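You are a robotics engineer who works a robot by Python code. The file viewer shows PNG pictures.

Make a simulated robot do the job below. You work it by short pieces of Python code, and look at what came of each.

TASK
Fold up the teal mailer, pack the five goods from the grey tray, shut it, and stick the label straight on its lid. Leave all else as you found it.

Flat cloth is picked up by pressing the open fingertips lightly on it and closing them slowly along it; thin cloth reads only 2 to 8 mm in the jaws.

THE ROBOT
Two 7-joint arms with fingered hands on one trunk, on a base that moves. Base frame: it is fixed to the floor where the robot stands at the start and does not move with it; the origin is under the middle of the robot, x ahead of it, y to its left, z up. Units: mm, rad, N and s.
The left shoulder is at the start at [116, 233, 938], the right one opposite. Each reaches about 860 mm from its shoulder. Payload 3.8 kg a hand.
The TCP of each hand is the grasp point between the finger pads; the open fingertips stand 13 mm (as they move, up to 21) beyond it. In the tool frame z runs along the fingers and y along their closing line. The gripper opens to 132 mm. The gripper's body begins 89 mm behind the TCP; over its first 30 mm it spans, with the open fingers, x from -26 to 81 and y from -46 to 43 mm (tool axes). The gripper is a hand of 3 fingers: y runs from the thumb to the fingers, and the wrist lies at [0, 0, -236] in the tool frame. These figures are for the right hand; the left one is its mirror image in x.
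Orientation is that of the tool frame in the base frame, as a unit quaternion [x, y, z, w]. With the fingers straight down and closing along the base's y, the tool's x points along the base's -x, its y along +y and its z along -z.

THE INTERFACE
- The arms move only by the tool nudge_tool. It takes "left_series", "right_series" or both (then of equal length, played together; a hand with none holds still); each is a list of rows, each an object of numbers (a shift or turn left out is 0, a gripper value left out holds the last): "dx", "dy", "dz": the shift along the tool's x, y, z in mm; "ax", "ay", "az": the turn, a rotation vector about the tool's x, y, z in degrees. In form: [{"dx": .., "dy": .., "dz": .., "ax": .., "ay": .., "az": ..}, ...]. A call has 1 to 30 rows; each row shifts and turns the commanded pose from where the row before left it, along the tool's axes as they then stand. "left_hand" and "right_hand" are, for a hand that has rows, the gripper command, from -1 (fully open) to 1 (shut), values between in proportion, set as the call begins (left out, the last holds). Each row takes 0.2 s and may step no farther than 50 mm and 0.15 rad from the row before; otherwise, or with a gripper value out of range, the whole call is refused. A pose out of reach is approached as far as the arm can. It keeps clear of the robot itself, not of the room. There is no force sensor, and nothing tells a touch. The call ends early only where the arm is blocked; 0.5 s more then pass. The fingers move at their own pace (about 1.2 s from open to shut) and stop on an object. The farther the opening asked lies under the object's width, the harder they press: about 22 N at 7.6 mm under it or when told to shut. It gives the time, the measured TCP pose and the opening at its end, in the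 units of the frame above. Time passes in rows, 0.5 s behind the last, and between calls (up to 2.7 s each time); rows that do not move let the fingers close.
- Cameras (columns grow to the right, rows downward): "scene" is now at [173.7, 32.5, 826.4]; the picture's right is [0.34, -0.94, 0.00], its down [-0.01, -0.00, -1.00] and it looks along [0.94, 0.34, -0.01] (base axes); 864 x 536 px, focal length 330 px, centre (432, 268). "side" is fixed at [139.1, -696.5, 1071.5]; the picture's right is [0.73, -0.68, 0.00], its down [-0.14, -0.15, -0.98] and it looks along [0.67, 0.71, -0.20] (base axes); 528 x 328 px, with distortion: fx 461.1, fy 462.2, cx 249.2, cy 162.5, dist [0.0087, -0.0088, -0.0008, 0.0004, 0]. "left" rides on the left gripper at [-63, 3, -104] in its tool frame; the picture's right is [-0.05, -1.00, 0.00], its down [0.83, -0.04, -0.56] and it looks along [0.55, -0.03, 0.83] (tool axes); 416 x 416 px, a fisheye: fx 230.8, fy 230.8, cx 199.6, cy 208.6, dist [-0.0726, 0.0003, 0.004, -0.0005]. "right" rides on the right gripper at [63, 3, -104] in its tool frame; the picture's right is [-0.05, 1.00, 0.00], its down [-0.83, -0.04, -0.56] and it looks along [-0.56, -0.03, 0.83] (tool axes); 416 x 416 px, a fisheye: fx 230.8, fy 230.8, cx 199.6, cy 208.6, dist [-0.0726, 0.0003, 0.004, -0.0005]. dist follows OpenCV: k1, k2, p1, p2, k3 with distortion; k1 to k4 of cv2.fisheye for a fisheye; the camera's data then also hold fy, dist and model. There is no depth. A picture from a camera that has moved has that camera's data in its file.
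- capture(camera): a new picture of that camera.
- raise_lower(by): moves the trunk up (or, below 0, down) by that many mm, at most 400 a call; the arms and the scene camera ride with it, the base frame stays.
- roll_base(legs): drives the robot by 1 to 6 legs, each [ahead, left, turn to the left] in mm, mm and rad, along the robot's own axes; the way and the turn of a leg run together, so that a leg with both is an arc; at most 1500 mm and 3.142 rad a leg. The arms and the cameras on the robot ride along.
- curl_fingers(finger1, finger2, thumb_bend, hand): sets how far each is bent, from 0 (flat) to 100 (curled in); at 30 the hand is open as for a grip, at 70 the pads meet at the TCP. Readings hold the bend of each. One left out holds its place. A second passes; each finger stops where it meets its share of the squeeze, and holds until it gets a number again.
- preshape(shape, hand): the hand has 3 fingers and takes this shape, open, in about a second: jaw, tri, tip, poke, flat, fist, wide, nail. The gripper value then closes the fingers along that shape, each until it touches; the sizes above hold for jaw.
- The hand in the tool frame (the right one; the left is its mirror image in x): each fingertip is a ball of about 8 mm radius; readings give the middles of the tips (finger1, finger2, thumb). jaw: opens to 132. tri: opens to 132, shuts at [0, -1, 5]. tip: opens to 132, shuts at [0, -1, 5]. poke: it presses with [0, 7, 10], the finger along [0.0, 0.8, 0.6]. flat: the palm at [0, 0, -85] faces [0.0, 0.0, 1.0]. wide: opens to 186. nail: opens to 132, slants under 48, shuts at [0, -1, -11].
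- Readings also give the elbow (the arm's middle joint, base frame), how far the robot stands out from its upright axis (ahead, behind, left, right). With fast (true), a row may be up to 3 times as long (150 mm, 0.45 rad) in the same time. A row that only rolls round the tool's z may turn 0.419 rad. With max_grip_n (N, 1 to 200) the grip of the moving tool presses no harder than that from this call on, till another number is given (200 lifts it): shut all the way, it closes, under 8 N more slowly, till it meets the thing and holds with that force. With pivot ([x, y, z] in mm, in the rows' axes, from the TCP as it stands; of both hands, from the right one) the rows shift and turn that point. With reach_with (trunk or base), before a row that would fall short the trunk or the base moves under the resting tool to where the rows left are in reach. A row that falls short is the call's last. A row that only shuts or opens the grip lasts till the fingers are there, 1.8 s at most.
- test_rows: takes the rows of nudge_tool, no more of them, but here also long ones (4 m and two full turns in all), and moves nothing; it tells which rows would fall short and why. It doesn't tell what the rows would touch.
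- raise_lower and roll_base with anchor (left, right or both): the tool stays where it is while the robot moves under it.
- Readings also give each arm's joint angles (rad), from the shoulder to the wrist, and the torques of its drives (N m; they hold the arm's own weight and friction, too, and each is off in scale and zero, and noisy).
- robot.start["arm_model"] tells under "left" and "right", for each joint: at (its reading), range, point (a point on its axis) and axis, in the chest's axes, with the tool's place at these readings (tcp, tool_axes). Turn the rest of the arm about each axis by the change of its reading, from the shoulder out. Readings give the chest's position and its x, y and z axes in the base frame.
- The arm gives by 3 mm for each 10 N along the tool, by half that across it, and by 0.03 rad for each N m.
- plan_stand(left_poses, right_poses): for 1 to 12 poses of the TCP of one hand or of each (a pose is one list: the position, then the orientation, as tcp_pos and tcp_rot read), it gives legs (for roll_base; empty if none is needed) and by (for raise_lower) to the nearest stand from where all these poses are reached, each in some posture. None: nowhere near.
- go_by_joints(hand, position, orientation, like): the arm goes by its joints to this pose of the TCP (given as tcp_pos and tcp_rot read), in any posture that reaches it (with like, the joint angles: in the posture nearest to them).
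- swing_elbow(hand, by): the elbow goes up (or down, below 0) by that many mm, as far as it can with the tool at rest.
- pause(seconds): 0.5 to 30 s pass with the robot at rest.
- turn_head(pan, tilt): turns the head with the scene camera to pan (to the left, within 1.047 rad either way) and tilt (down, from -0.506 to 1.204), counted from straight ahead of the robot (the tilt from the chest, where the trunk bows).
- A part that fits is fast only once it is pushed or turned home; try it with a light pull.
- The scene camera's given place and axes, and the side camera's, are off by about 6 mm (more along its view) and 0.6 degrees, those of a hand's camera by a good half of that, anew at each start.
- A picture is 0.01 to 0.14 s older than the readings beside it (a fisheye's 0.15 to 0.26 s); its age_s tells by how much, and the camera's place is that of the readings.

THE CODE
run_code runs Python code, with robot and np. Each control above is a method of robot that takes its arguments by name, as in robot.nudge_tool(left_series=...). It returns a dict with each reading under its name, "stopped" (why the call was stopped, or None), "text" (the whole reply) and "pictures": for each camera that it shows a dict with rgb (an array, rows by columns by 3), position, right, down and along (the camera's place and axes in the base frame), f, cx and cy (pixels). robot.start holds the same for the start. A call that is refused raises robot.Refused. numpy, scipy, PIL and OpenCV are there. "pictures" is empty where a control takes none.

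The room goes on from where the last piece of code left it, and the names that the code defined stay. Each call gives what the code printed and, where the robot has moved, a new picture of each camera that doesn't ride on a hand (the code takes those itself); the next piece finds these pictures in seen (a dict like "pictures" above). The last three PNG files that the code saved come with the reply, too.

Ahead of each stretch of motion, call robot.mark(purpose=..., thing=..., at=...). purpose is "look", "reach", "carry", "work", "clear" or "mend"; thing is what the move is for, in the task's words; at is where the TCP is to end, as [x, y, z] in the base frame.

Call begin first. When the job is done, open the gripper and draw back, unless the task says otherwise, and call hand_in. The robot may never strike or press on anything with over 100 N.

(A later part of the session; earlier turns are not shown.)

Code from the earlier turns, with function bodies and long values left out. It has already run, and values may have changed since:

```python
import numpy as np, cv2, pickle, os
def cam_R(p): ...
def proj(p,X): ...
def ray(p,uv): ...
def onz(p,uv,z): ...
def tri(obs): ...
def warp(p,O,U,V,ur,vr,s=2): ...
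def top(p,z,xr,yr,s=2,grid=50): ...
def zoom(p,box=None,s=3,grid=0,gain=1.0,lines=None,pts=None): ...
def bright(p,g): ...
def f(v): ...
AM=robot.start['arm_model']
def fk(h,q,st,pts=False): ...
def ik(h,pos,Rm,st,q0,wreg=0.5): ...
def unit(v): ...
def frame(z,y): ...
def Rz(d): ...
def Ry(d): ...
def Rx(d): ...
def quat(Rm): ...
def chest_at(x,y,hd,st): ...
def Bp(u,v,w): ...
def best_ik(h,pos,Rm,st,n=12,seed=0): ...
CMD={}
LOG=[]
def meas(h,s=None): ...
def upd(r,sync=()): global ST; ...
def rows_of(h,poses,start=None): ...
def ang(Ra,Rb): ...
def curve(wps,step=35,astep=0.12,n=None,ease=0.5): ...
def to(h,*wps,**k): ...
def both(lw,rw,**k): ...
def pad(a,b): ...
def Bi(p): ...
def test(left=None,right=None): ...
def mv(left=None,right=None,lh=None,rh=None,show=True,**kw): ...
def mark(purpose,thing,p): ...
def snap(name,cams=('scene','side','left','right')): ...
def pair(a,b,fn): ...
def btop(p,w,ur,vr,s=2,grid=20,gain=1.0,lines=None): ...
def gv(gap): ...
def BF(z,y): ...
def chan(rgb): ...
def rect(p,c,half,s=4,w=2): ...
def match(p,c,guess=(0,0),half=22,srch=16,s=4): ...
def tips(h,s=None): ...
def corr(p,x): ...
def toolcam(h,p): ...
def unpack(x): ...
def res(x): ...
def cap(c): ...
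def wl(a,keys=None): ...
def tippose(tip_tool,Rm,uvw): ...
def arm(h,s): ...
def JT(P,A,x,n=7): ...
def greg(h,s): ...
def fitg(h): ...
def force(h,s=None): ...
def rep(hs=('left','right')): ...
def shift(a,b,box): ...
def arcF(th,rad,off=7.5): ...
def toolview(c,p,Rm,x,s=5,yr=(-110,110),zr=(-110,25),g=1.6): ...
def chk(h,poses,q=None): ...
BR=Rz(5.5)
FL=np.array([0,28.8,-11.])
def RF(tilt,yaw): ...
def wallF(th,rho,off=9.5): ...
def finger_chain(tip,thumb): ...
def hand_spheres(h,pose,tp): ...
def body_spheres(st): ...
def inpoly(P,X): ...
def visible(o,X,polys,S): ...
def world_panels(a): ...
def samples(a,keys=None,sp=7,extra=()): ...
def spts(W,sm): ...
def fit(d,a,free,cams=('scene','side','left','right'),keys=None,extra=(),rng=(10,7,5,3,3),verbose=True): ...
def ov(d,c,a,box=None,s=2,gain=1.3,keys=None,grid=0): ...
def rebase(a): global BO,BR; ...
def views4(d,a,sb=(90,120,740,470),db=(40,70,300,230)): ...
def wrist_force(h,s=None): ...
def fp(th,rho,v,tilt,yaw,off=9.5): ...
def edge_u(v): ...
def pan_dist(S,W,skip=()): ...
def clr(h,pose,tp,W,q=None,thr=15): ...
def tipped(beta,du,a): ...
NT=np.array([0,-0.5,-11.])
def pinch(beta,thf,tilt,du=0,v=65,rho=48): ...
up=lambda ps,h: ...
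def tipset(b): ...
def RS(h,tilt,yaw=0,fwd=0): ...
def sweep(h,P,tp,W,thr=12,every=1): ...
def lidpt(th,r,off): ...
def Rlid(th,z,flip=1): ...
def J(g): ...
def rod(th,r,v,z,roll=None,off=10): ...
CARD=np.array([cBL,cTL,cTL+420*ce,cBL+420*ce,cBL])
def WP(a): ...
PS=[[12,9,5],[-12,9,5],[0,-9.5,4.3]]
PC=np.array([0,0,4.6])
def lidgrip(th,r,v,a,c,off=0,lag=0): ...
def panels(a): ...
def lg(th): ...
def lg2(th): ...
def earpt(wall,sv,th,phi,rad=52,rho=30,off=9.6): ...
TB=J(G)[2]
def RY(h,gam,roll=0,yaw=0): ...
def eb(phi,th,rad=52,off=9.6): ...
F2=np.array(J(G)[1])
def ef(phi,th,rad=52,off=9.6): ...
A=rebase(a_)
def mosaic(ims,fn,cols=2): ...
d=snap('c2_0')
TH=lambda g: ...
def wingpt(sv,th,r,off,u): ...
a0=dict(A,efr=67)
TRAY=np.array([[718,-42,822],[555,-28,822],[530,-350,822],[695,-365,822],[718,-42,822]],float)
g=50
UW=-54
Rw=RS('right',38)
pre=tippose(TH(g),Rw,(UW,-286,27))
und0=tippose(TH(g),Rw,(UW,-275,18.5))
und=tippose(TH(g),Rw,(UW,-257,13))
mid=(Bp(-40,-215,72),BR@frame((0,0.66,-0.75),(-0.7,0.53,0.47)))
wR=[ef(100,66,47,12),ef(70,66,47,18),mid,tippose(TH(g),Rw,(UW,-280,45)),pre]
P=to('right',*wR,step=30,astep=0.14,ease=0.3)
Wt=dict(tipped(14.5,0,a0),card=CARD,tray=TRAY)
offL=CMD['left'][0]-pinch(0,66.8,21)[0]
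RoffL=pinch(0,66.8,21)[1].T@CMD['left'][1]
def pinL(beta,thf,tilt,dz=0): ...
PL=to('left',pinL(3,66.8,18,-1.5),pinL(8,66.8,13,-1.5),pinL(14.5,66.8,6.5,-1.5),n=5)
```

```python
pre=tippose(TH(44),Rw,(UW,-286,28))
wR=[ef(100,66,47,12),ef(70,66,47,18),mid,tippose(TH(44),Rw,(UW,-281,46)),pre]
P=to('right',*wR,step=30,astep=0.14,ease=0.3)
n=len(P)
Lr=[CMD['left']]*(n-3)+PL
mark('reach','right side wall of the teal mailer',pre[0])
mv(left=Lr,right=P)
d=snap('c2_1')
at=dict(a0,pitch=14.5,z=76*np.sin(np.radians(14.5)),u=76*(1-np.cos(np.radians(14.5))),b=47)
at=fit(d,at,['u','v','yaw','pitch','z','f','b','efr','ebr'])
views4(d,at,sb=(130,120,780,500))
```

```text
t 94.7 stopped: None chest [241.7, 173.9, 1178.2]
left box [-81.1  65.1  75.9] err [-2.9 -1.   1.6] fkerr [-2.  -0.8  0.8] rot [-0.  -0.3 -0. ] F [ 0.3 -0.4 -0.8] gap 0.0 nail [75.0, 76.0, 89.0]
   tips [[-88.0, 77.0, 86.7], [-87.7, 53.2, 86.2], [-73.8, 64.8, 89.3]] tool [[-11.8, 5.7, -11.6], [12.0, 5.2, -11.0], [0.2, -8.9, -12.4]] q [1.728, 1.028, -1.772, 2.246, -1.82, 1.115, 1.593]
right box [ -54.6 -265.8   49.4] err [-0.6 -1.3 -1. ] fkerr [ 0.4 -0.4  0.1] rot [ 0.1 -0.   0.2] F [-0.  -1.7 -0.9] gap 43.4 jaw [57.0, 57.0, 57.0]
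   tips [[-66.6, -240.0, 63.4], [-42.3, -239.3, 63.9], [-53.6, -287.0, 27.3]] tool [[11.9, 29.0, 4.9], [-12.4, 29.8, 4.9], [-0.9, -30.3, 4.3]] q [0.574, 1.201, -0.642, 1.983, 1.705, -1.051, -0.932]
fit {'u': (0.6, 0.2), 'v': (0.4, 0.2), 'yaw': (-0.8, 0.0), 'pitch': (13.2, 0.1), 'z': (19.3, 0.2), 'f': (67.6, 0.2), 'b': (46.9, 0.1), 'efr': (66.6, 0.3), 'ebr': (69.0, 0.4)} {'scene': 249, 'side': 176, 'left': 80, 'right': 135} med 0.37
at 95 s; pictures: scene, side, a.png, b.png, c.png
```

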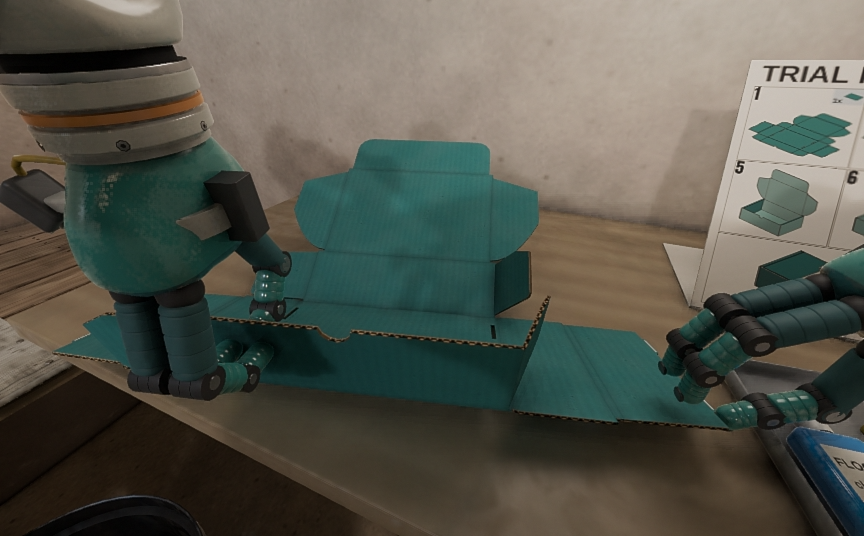

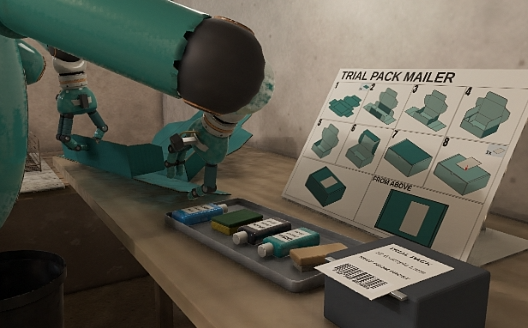

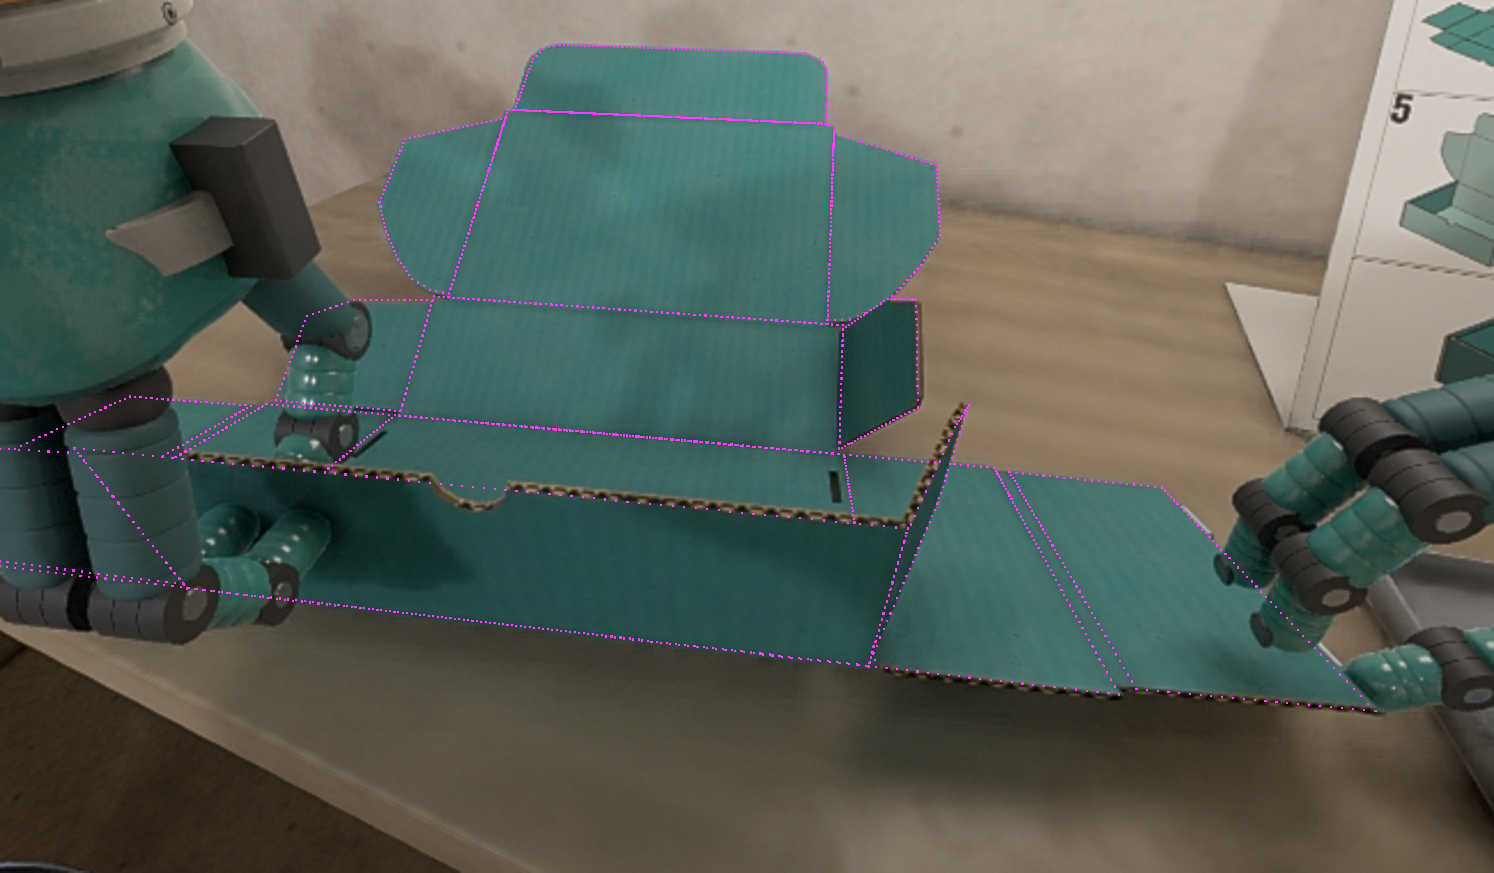

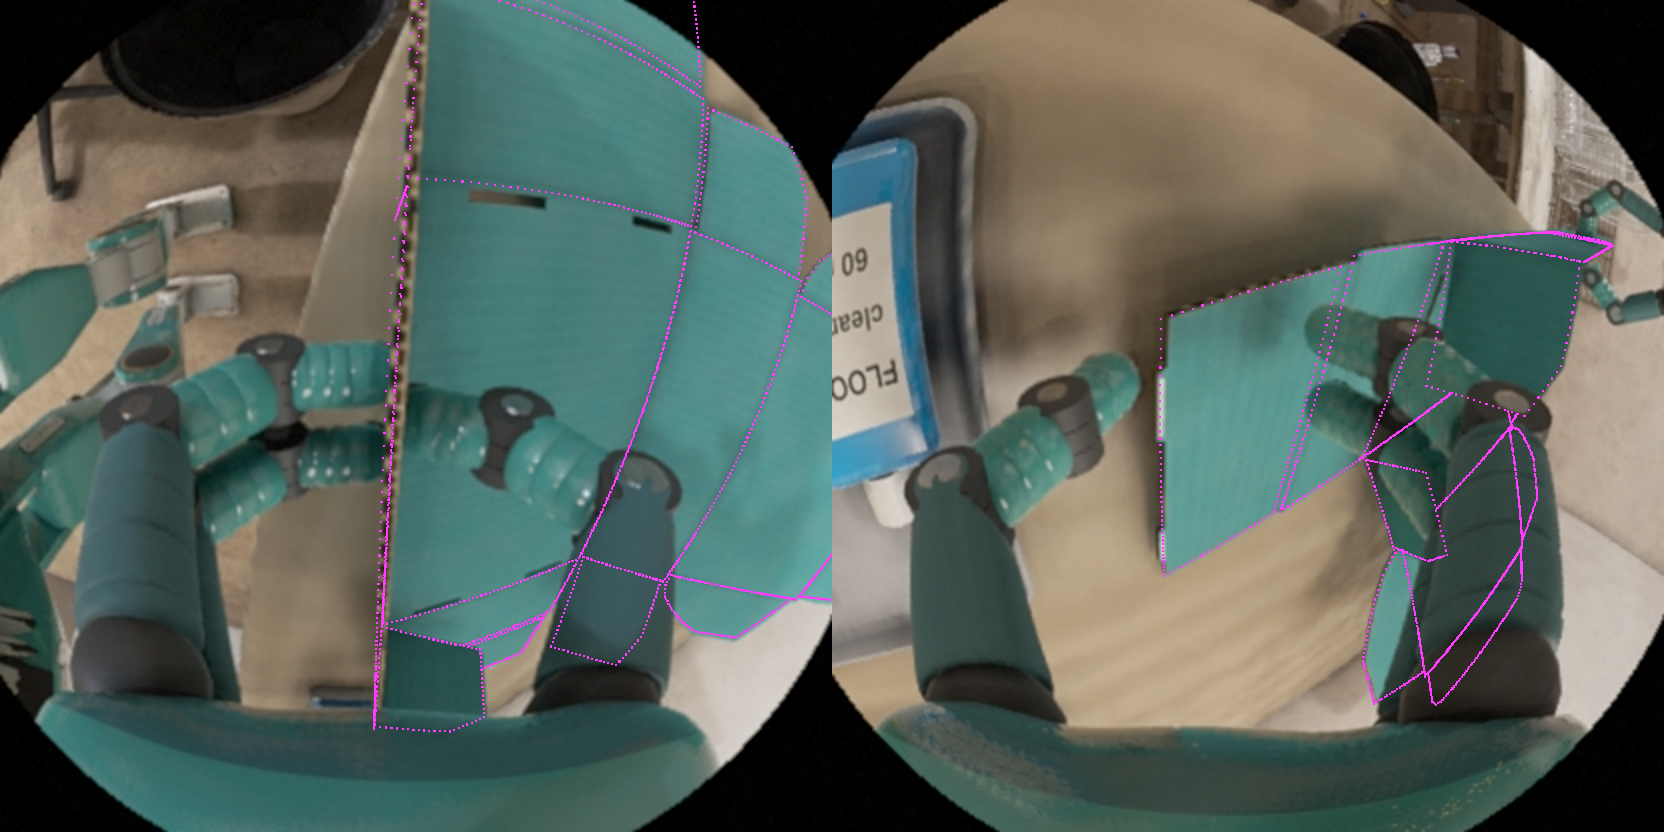

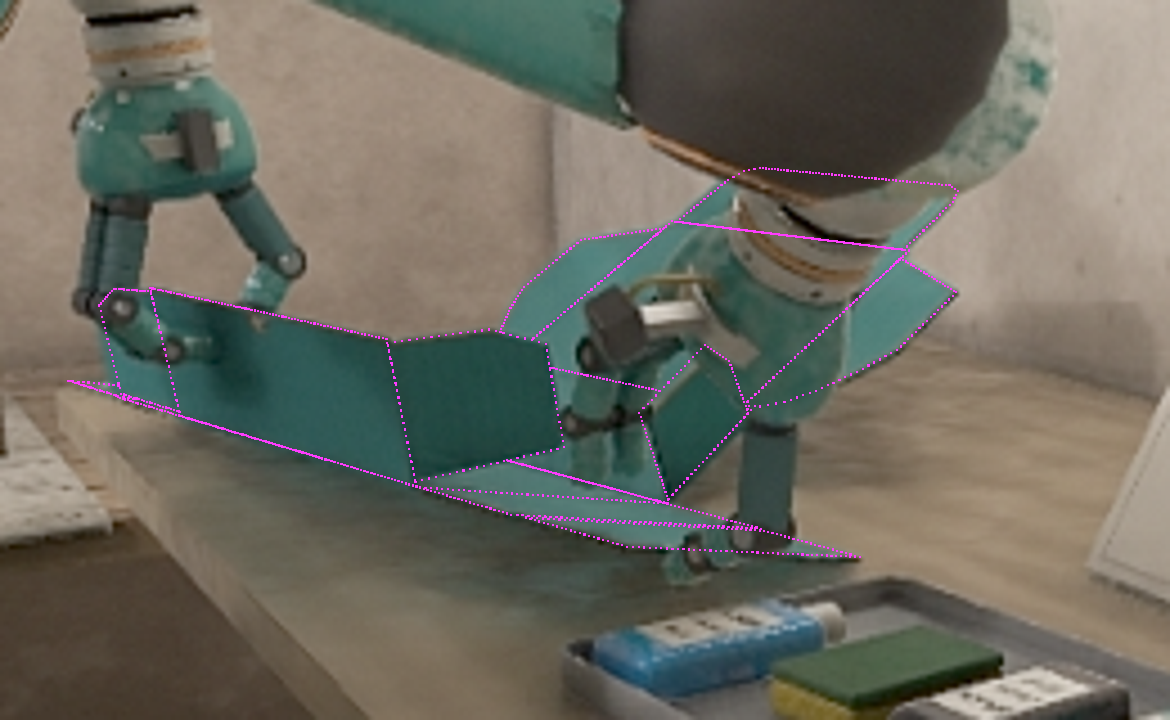

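```python
g=50
und0=tippose(TH(g),Rw,(UW,-277,18))
und=tippose(TH(g),Rw,(UW,-257,12.5))
P1=to('right',und0,und,n=4)
mark('reach','right side wall of the teal mailer',und[0])
mv(right=P1,rh=gv(g),show=False)
def wsw(th,r=133,u=-50,off=9.6,tilt=None,gap=50):
    tilt=np.interp(th,[10,35,90,105],[38,36,6,2]) if tilt is None else tilt
    return tippose(TH(gap),RS('right',tilt),wingpt(-1,th,r,off,u))
PL=to('left',pinL(8,66.8,13,-1.5),pinL(3,66.8,18,-2.5),pinL(0,66.8,21,-4.7),n=5)
P2=to('right',wsw(14,135,-53),wsw(24,134,-51),wsw(36,133,-48),n=4)
mark('work','right side wall of the teal mailer',P2[-1][0])
mv(left=PL+[PL[-1]]*4,right=[CMD['right']]*5+P2)
d=snap('c2_2')
a=fit(d,dict(a0,**{'or':35,'ebr':69}),['u','v','yaw','f','b','efr','ebr','or','sr','roll','z'])
views4(d,a,sb=(130,90,780,470))
```

```text
t 98.2 stopped: None chest [241.7, 173.7, 1177.4]
left box [-94.   64.3  35.1] err [-2.  -1.8  4.9] fkerr [-3.5 -1.6  3.7] rot [-0.1 -0.4  0.2] F [0.3 0.4 6. ] gap 0.0 nail [75.0, 76.0, 89.0]
   tips [[-103.5, 76.2, 43.8], [-103.0, 52.4, 43.5], [-89.8, 64.4, 50.8]] tool [[-11.8, 5.7, -11.6], [12.0, 5.2, -11.0], [-0.1, -9.6, -13.1]] q [1.588, 0.956, -1.861, 2.41, -2.389, 1.246, 1.983]
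right box [ -48.8 -209.    92.4] err [-0.8 -0.6 -2.2] fkerr [-0.9 -2.2 -1.6] rot [-0.2 -0.2 -0.1] F [-0.4 -2.8 -0.8] gap 51.2 jaw [55.0, 55.0, 54.0]
   tips [[-60.7, -179.2, 106.7], [-37.7, -179.3, 108.1], [-48.5, -235.1, 68.8]] tool [[11.9, 32.6, 5.5], [-11.1, 33.3, 4.4], [-0.3, -34.9, 4.2]] q [0.761, 1.122, -0.688, 2.075, 1.592, -1.145, -0.637]
fit {'u': (-1.1, 0.2), 'v': (0.1, 0.2), 'yaw': (-0.0, 0.1), 'f': (66.3, 0.2), 'b': (47.2, 0.1), 'efr': (64.9, 0.4), 'ebr': (68.6, 0.3), 'or': (28.0, 0.4), 'sr': (15.5, 0.7), 'roll': (-0.1, 0.1), 'z': (0.4, 0.2)} {'scene': 239, 'side': 196, 'left': 75, 'right': 197} med 0.54
at 98 s; pictures: scene, side, a.png, b.png, c.png
```

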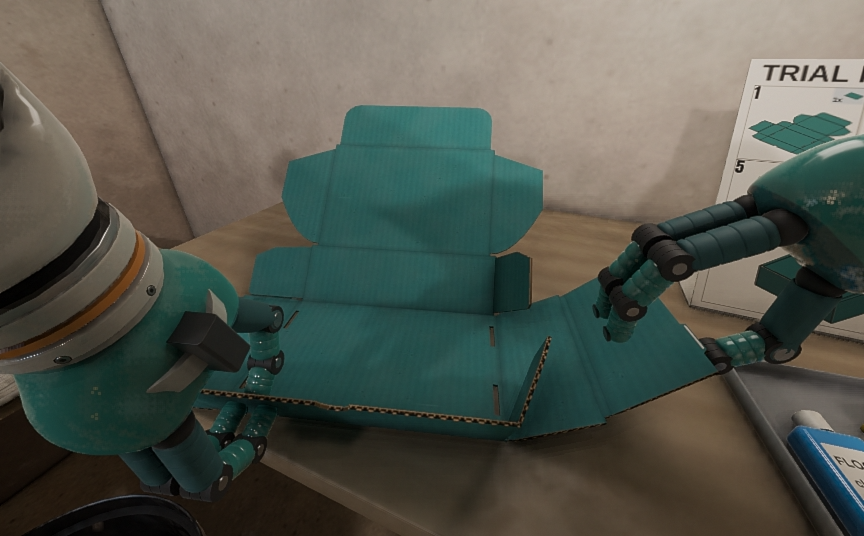

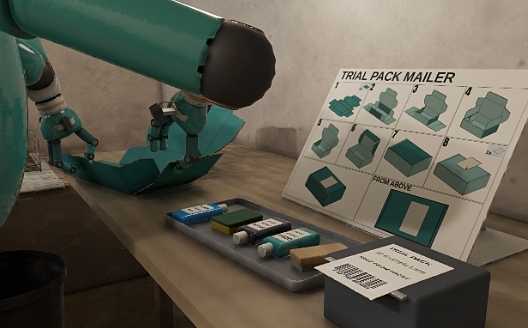

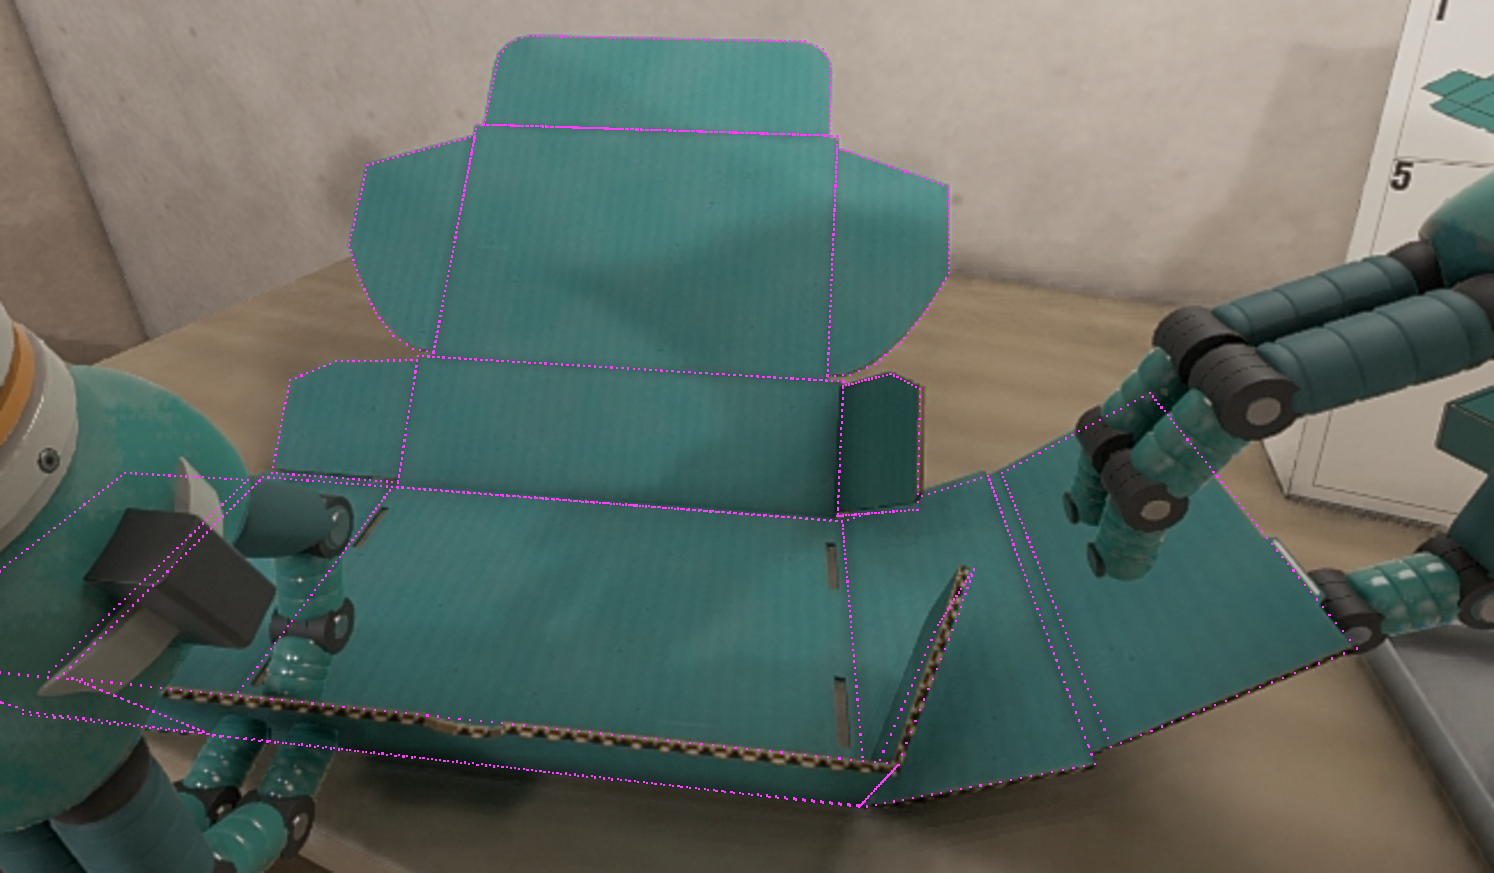

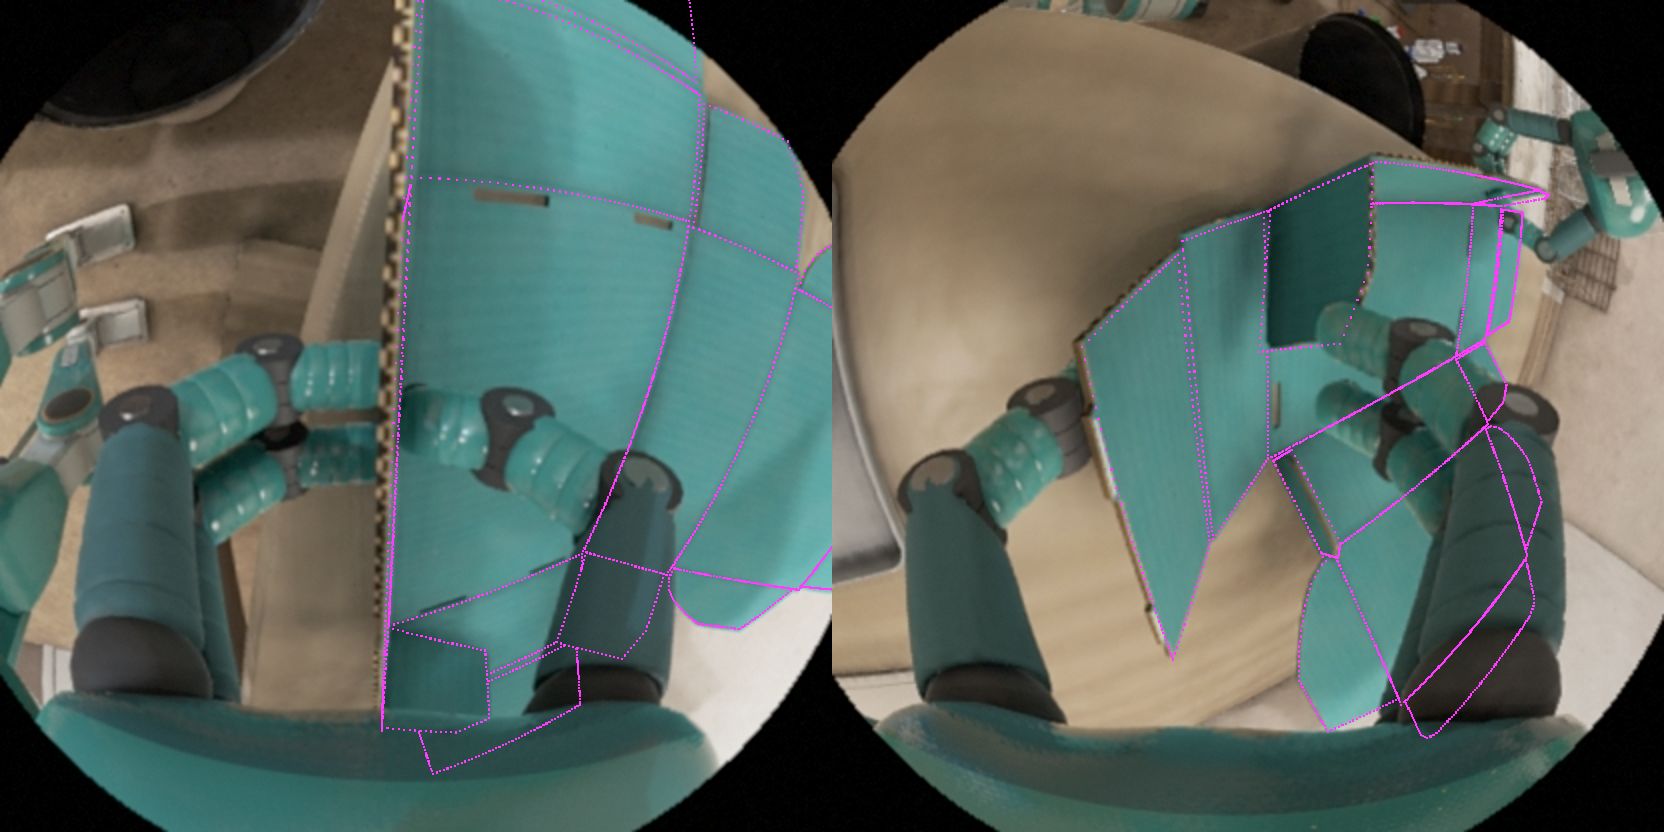

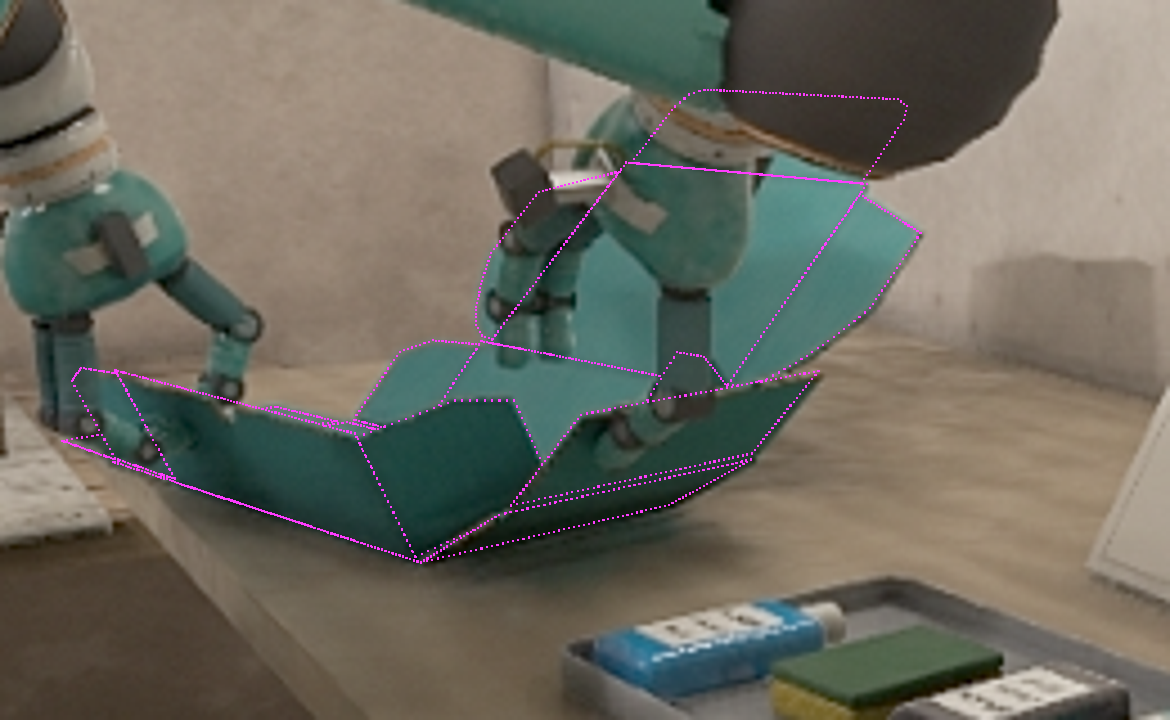

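```python
def wpt(sv,tho,dl,r,off,u):
    dv=lambda t:np.array([np.cos(np.radians(t)),np.sin(np.radians(t))])
    p=min(r,74)*dv(tho)+np.clip(r-74,0,6.5)*dv(tho+dl/2)+max(r-80.5,0)*dv(tho+dl)
    t=tho+(dl if r>80.5 else dl/2 if r>74 else 0);p=p+off*dv(t-90)
    return (u,sv*(120+p[0]),1.1+p[1])
def wR_(tho,dl,r,tilt,u=-45,gap=30,fwd=0,off=9.4): return tippose(TH(gap),RS('right',tilt,0,fwd),wpt(-1,tho,dl,r,off,u))+np.zeros(0).shape[:0]
keys=[(45,20,124,27,-47),(63,20,110,13,-46),(82,12,90,2,-45),(96,3,72,-4,-45),(103,0,67,-9,-45),(80,3,68,2,-45)]
wps=[wR_(*k) for k in keys]
for k,p in zip(keys,wps):
    e=np.interp(k[0],[45,63,82,90,96,103],[65,76,85,90,105,120])
    aa=dict(a,**{'or':k[0],'sr':k[1]/2,'ir':k[1]/2,'efr':e,'ebr':min(e,108)})
    print(k,Bi(p[0]).round(1),clr('right',p,J(30),WP(aa),None,12))
P=to('right',*wps,step=22);print(len(P));test(right=P);chk('right',P)
print(AM['right']['range'])
```

```text
(45, 20, 124, 27, -47) [ -47.  -183.8  108.9] {'ir': (np.float64(0.3), 'th.14')}
(63, 20, 110, 13, -46) [ -46.  -146.3  111. ] {'ir': (np.float64(0.1), 'th.14')}
(82, 12, 90, 2, -45) [ -45.  -115.7   96.2] {'efr': (np.float64(9.4), 'th.14'), 'or': (np.float64(8.7), 'th.14'), 'sr': (np.float64(3.3), 'th.14'), 'ir': (np.float64(-0.0), 'th.14')}
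(96, 3, 72, -4, -45) [-45.  -97.9  76.4] {'efr': (np.float64(9.9), 'th.14'), 'or': (np.float64(-0.1), 'th.14'), 'sr': (np.float64(0.3), 'th.14'), 'ir': (np.float64(3.7), 'th.14')}
(103, 0, 67, -9, -45) [-45.  -90.   69.1] {'efr': (np.float64(4.1), 'f2.14'), 'or': (np.float64(-0.2), 'th.14'), 'sr': (np.float64(2.5), 'th.14'), 'ir': (np.float64(1.5), 'body1')}
(80, 3, 68, 2, -45) [ -45.  -117.5   71.7] {'efr': (np.float64(8.2), 'th.14'), 'or': (np.float64(0.1), 'th.14'), 'sr': (np.float64(2.1), 'th.14'), 'ir': (np.float64(-1.1), 'th.0')}
11
every row is in reach
right fingertips at the last pose, as now bent (base frame): [[628.0, 202.0, 868.0], [652.0, 203.0, 868.0], [644.0, 135.0, 866.0]]
right q [ 1.27  0.63 -1.1   1.89  1.27 -1.65 -0.1 ] maxerr 0.0 margin 0.25 j 6 elbow [ 603. -134. 1084.] wrist [ 643.  161. 1108.]
[[-1.15192, 2.96706], [-0.40143, 2.56563], [-2.56563, 2.56563], [0.03491, 2.51327], [-2.86234, 2.86234], [-2.00713, 2.00713], [-3.00197, 3.00197]]
at 98 s; pictures: scene, side
```

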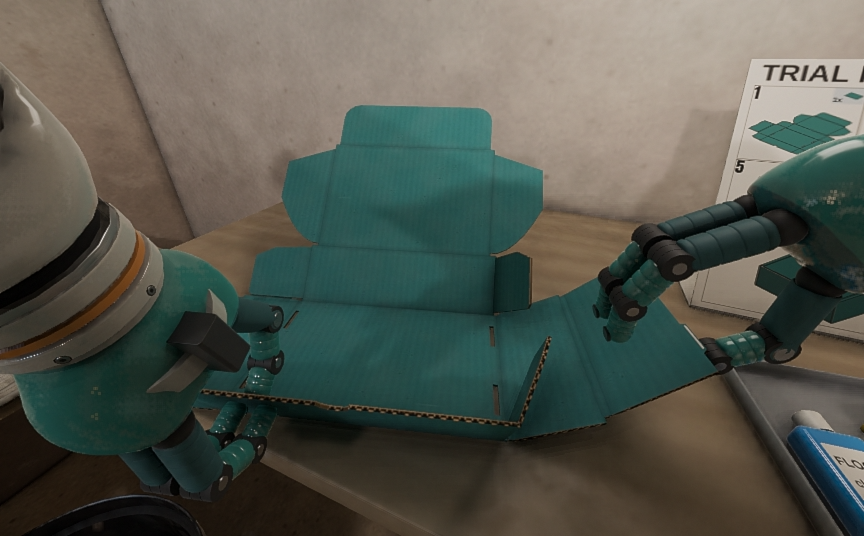

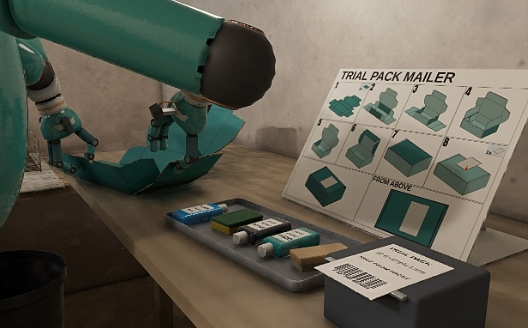

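```python
wps[-1]=wR_(82,3,69,4,-45)
P=to('right',*wps[:-1],n=11,ease=0.4);P=P+curve([P[-1],wps[-1]],n=3)
mark('work','right side wall of the teal mailer',P[-1][0])
mv(right=P,rh=gv(30))
d=snap('c2_3')
a=fit(d,dict(a,**{'or':82,'sr':3,'ir':2,'efr':85,'ebr':82}),['u','v','yaw','f','b','efr','ebr','or','sr','z'])
views4(d,a,sb=(130,90,780,470))
```

```text
t 101.5 stopped: None chest [239.6, 173.9, 1178.2]
left box [-94.2  64.5  34.9] err [-2.2 -1.6  4.7] fkerr [-4.2 -2.   4.4] rot [-0.1 -0.4  0.2] F [-0.1  0.7  7. ] gap 0.0 nail [75.0, 76.0, 89.0]
   tips [[-103.6, 76.4, 43.6], [-103.1, 52.6, 43.3], [-90.0, 64.6, 50.6]] tool [[-11.8, 5.7, -11.6], [12.0, 5.2, -11.0], [-0.1, -9.6, -13.1]] q [1.585, 0.953, -1.862, 2.407, -2.393, 1.244, 1.983]
right box [ -45.  -115.6   73.7] err [-0.  -0.1 -0.5] fkerr [-1.6 -0.6 -1.4] rot [ 0.  -0.  -0.2] F [-0.2 -1.7 -0.3] gap 27.8 jaw [61.0, 61.0, 62.0]
   tips [[-56.9, -92.7, 70.2], [-32.4, -93.2, 69.2], [-45.3, -136.8, 68.5]] tool [[12.0, 22.6, 5.1], [-12.5, 22.1, 6.1], [0.2, -21.5, 3.7]] q [1.307, 0.679, -1.162, 1.904, 1.318, -1.55, -0.094]
fit {'u': (0.2, 0.2), 'v': (1.5, 0.2), 'yaw': (-0.2, 0.0), 'f': (64.9, 0.1), 'b': (47.0, 0.1), 'efr': (83.5, 0.3), 'ebr': (85.4, 0.3), 'or': (83.8, 0.4), 'sr': (-3.4, 0.8), 'z': (0.9, 0.2)} {'scene': 168, 'side': 214, 'left': 79, 'right': 141} med 0.43
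at 101 s; pictures: scene, side, a.png, b.png, c.png
```

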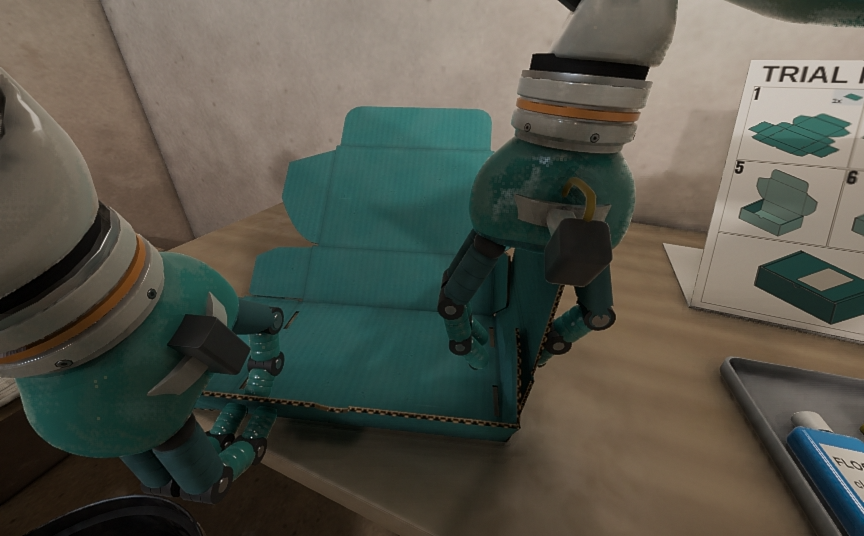

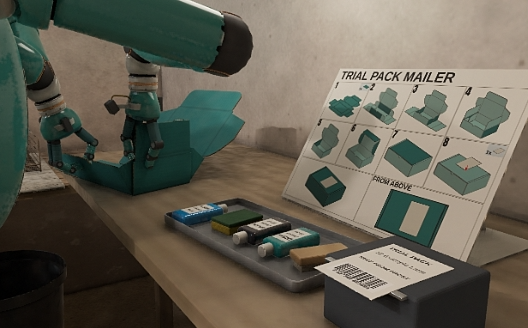

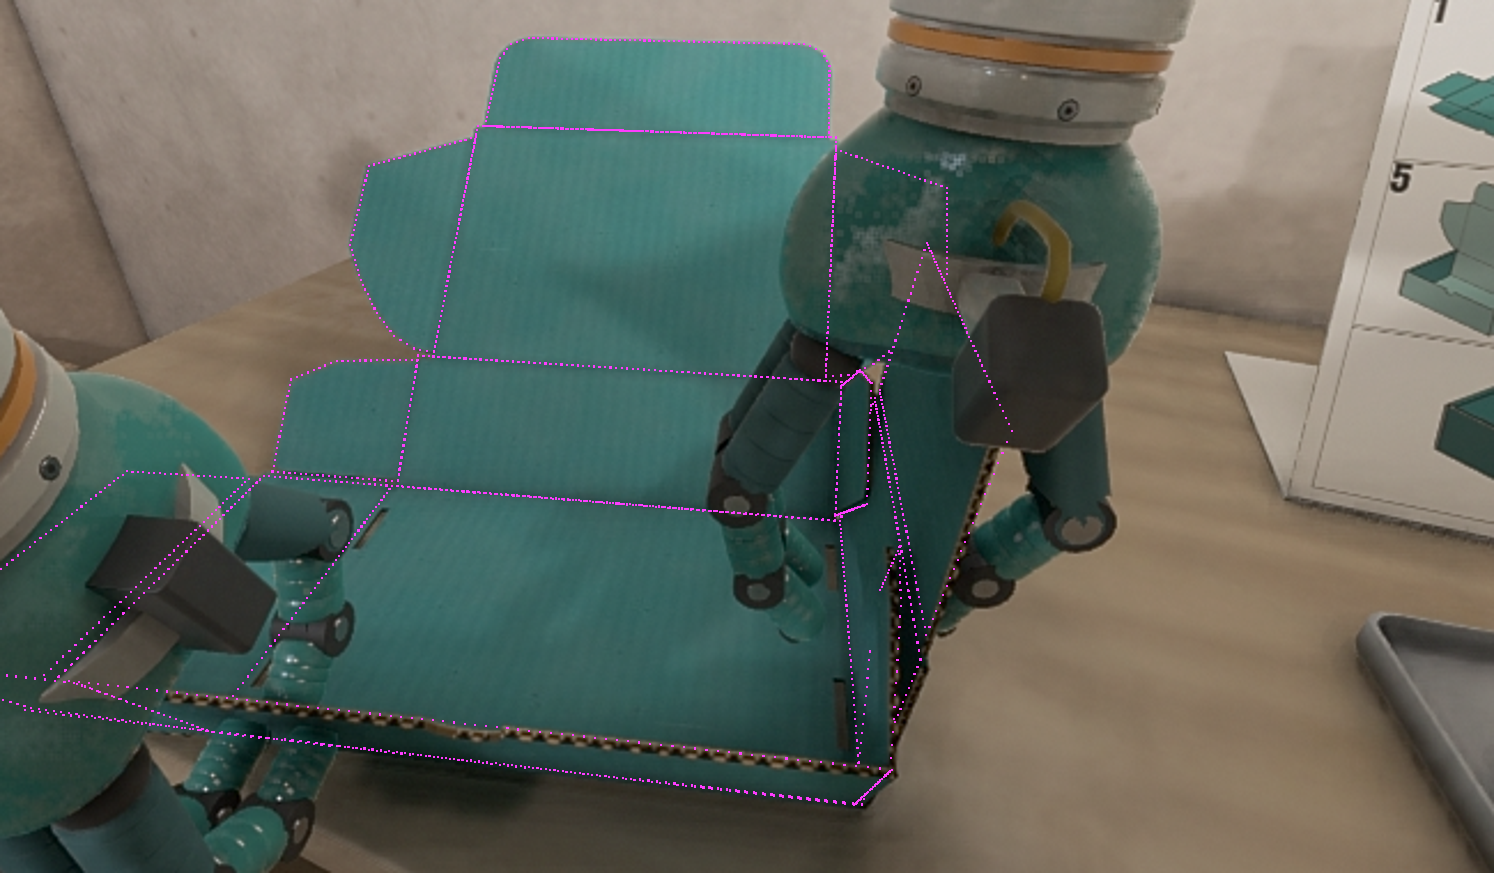

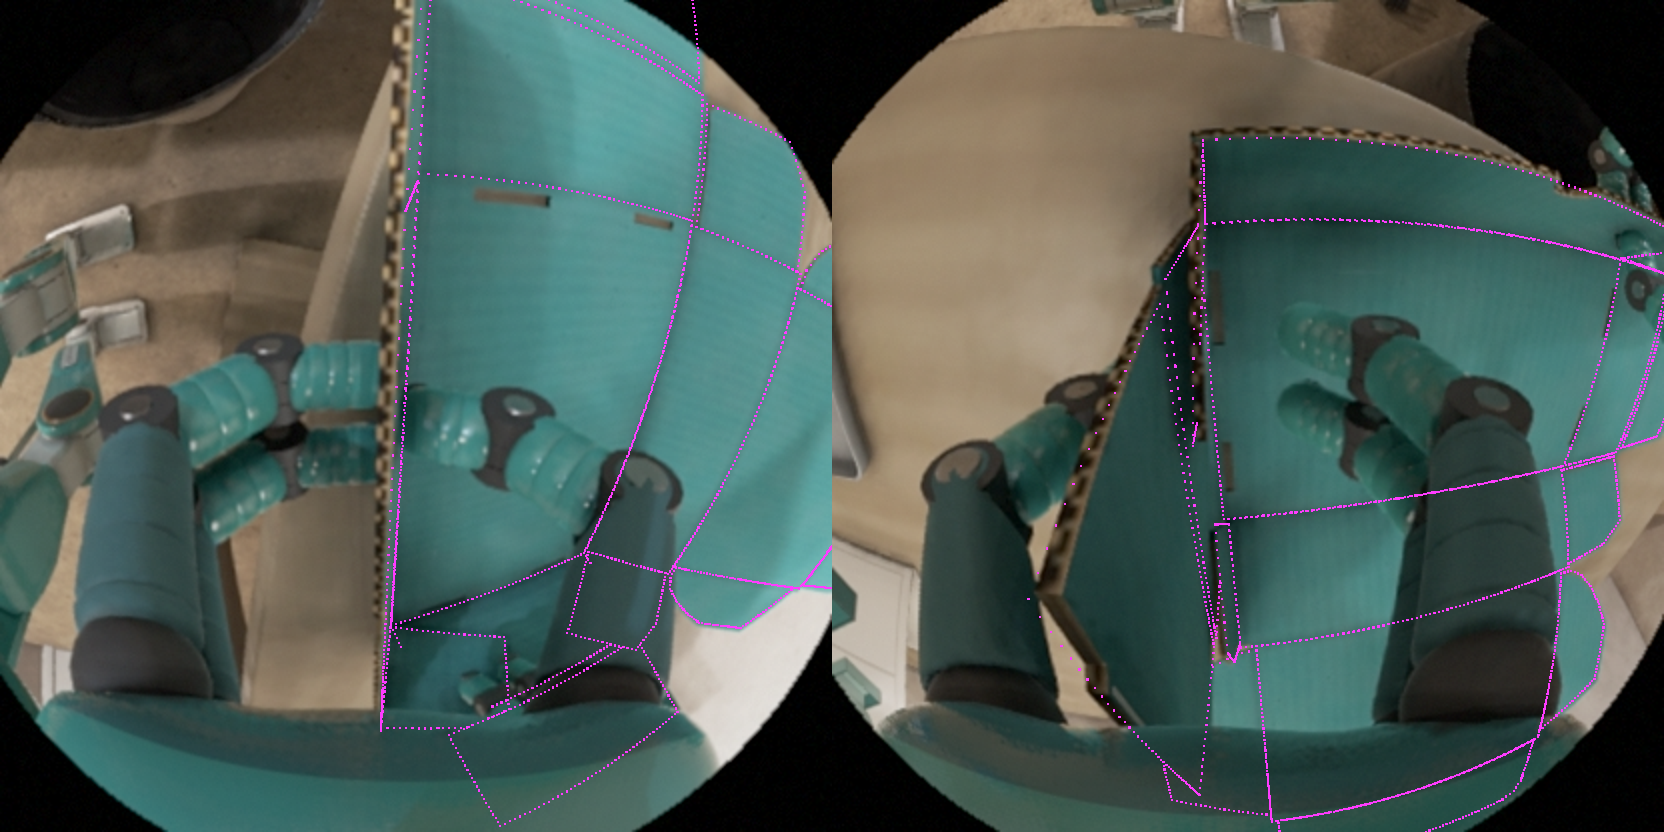

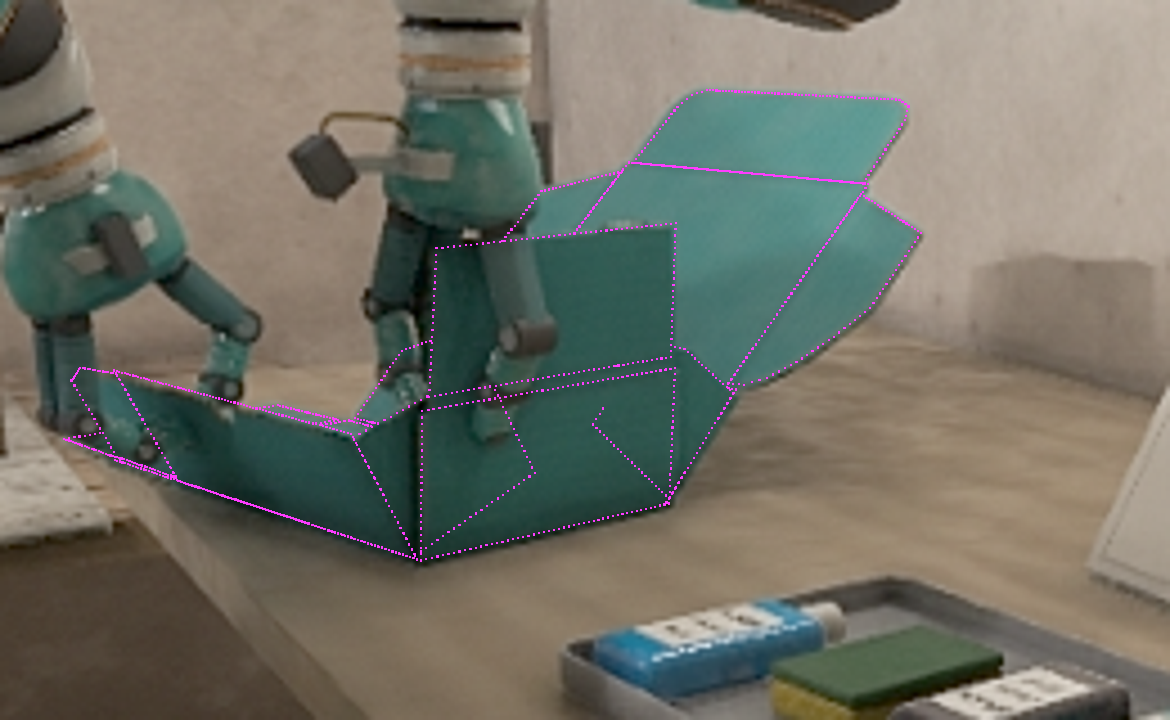

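```python
seen_=set()
for r in LOG:
    for h in ('left','right'):
        if h+'_shape' in r:
            k=(r[h+'_shape'],round(r[h+'_finger_gap']/4))
            if k not in seen_:
                seen_.add(k);print(h,r[h+'_shape'],r[h+'_finger_gap'],r[h+'_bend'],r[h+'_fingertips'])
```

```text
left jaw 132.1 [30.0, 30.0, 30.0] [[-12.2, 73.8, 4.8], [11.3, 73.7, 5.7], [0.1, -75.5, 3.6]]
right nail 131.7 [30.0, 30.0, 30.0] [[11.9, 73.6, 4.7], [-12.2, 73.6, 5.1], [-0.1, -75.2, 4.2]]
left jaw 59.7 [52.0, 52.0, 52.0] [[-12.1, 38.8, 4.8], [12.1, 38.2, 5.4], [-0.5, -38.6, 4.4]]
right nail 40.1 [62.0, 62.0, 45.0] [[11.7, 28.7, -11.1], [-11.7, 28.3, -10.9], [0.3, -28.8, -11.8]]
right nail 69.9 [49.0, 49.0, 46.0] [[12.1, 42.4, 4.1], [-11.4, 42.9, 4.3], [-0.3, -44.6, 3.5]]
left nail 46.0 [62.0, 62.0, 44.0] [[-12.4, 28.2, -11.2], [12.0, 29.3, -10.9], [0.2, -31.1, -10.2]]
left nail 43.0 [60.0, 61.0, 42.0] [[-11.8, 29.8, -12.0], [12.5, 30.1, -10.8], [0.0, -30.8, -11.4]]
left nail 0.4 [75.0, 75.0, 89.0] [[-12.5, 6.8, -11.2], [12.8, 7.2, -10.7], [0.6, -10.0, -11.8]]
right jaw 0.0 [71.0, 70.0, 70.0] [[12.0, 4.2, 5.1], [-11.8, 5.7, 6.2], [-0.5, -7.1, 4.3]]
right jaw 44.0 [57.0, 57.0, 57.0] [[11.4, 29.6, 4.4], [-12.0, 29.7, 4.9], [-0.4, -31.5, 4.2]]
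right jaw 26.8 [62.0, 62.0, 62.0] [[12.0, 21.4, 5.2], [-12.1, 20.5, 4.8], [-1.0, -22.8, 3.5]]
right jaw 12.2 [68.0, 69.0, 64.0] [[11.7, 11.0, 5.1], [-11.1, 9.8, 5.0], [0.0, -19.1, 3.9]]
right jaw 4.6 [74.0, 73.0, 65.0] [[12.0, -0.8, 3.4], [-12.4, 1.2, 3.3], [0.4, -15.0, 2.4]]
right jaw 41.8 [57.0, 57.0, 58.0] [[11.9, 29.0, 4.9], [-11.9, 30.0, 5.1], [0.2, -30.4, 3.6]]
right jaw 49.6 [55.0, 55.0, 55.0] [[11.9, 32.6, 5.5], [-11.1, 33.3, 4.4], [0.1, -33.3, 3.6]]
right jaw 51.2 [55.0, 55.0, 54.0] [[11.9, 32.6, 5.5], [-11.1, 33.3, 4.4], [-0.3, -34.9, 4.2]]
at 101 s; pictures: none, as the robot has not moved
```

```python
A=rebase(dict(a,z=0.,roll=0.,v=1.2))
pL=tippose(NT,RF(6,0)@RoffL,(-76.3-50.3*np.cos(np.radians(87))+1.0,65,1.1+50.3-4.0))
pLm=tippose(NT,RF(13,0)@RoffL,(-76.3-50.3*np.cos(np.radians(76))+1.5,65,1.1+50.3*np.sin(np.radians(76))-4.2))
PL=to('left',pLm,pL,n=4)
pR=(Bp(-48,-118.8,72),RS('right',1))
PR=to('right',pR,n=4)
test(PL,PR)
mark('work','front wall of the teal mailer',pL[0])
mv(left=PL,right=PR,show=False)
mark('reach','right side wall of the teal mailer',pR[0])
mv(right=[pR,pR],rh=1)
d=snap('c2_4')
a=fit(d,dict(A,**{'f':87,'or':90,'sr':0,'ir':2,'efr':90,'ebr':90}),['u','v','yaw','f','b','ebr','or','sr','z'])
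views4(d,a,sb=(130,90,780,470))
```

```text
BO [679.54 290.86 800.2 ] yaw 3.6
every row is in reach
left fingertips at the last pose, as now bent (base frame): [[589.0, 362.0, 849.0], [590.0, 338.0, 849.0], [604.0, 351.0, 852.0]]
right fingertips at the last pose, as now bent (base frame): [[625.0, 191.0, 867.0], [649.0, 192.0, 866.0], [640.0, 147.0, 867.0]]
t 104.7 stopped: None chest [240.0, 174.0, 1178.2]
left box [-79.4  61.7  39.8] err [-2.1 -3.2  3.4] fkerr [-3.  -3.2  3.1] rot [-0.2 -0.4 -0.3] F [ 0.4 -3.7  1.1] gap 0.0 nail [76.0, 76.0, 89.0]
   tips [[-86.2, 73.7, 50.6], [-86.0, 49.9, 50.2], [-71.3, 61.8, 53.9]] tool [[-11.8, 5.7, -11.6], [12.0, 5.2, -11.0], [-0.1, -9.6, -13.1]] q [1.669, 0.976, -1.817, 2.192, -1.899, 1.066, 1.604]
right box [ -48.7 -117.2   70.5] err [-0.7  1.6 -1.5] fkerr [-1.5  0.7 -0.8] rot [ 0.3  0.1 -0. ] F [-0.1  3.9 -0.9] gap 8.2 jaw [72.0, 72.0, 65.0]
   tips [[-60.9, -112.2, 66.6], [-35.9, -114.5, 66.6], [-47.8, -131.1, 67.5]] tool [[12.2, 4.9, 4.0], [-12.8, 2.7, 3.9], [-0.9, -13.9, 2.7]] q [1.328, 0.653, -1.185, 1.894, 1.316, -1.588, -0.07]
fit {'u': (4.2, 0.2), 'v': (-4.0, 0.2), 'yaw': (-1.3, 0.0), 'f': (81.2, 0.2), 'b': (47.2, 0.1), 'ebr': (91.3, 0.3), 'or': (90.8, 0.2), 'sr': (0.1, 0.4), 'z': (-0.8, 0.2)} {'scene': 141, 'side': 211, 'left': 73, 'right': 135} med 0.41
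at 105 s; pictures: scene, side, a.png, b.png, c.png
```

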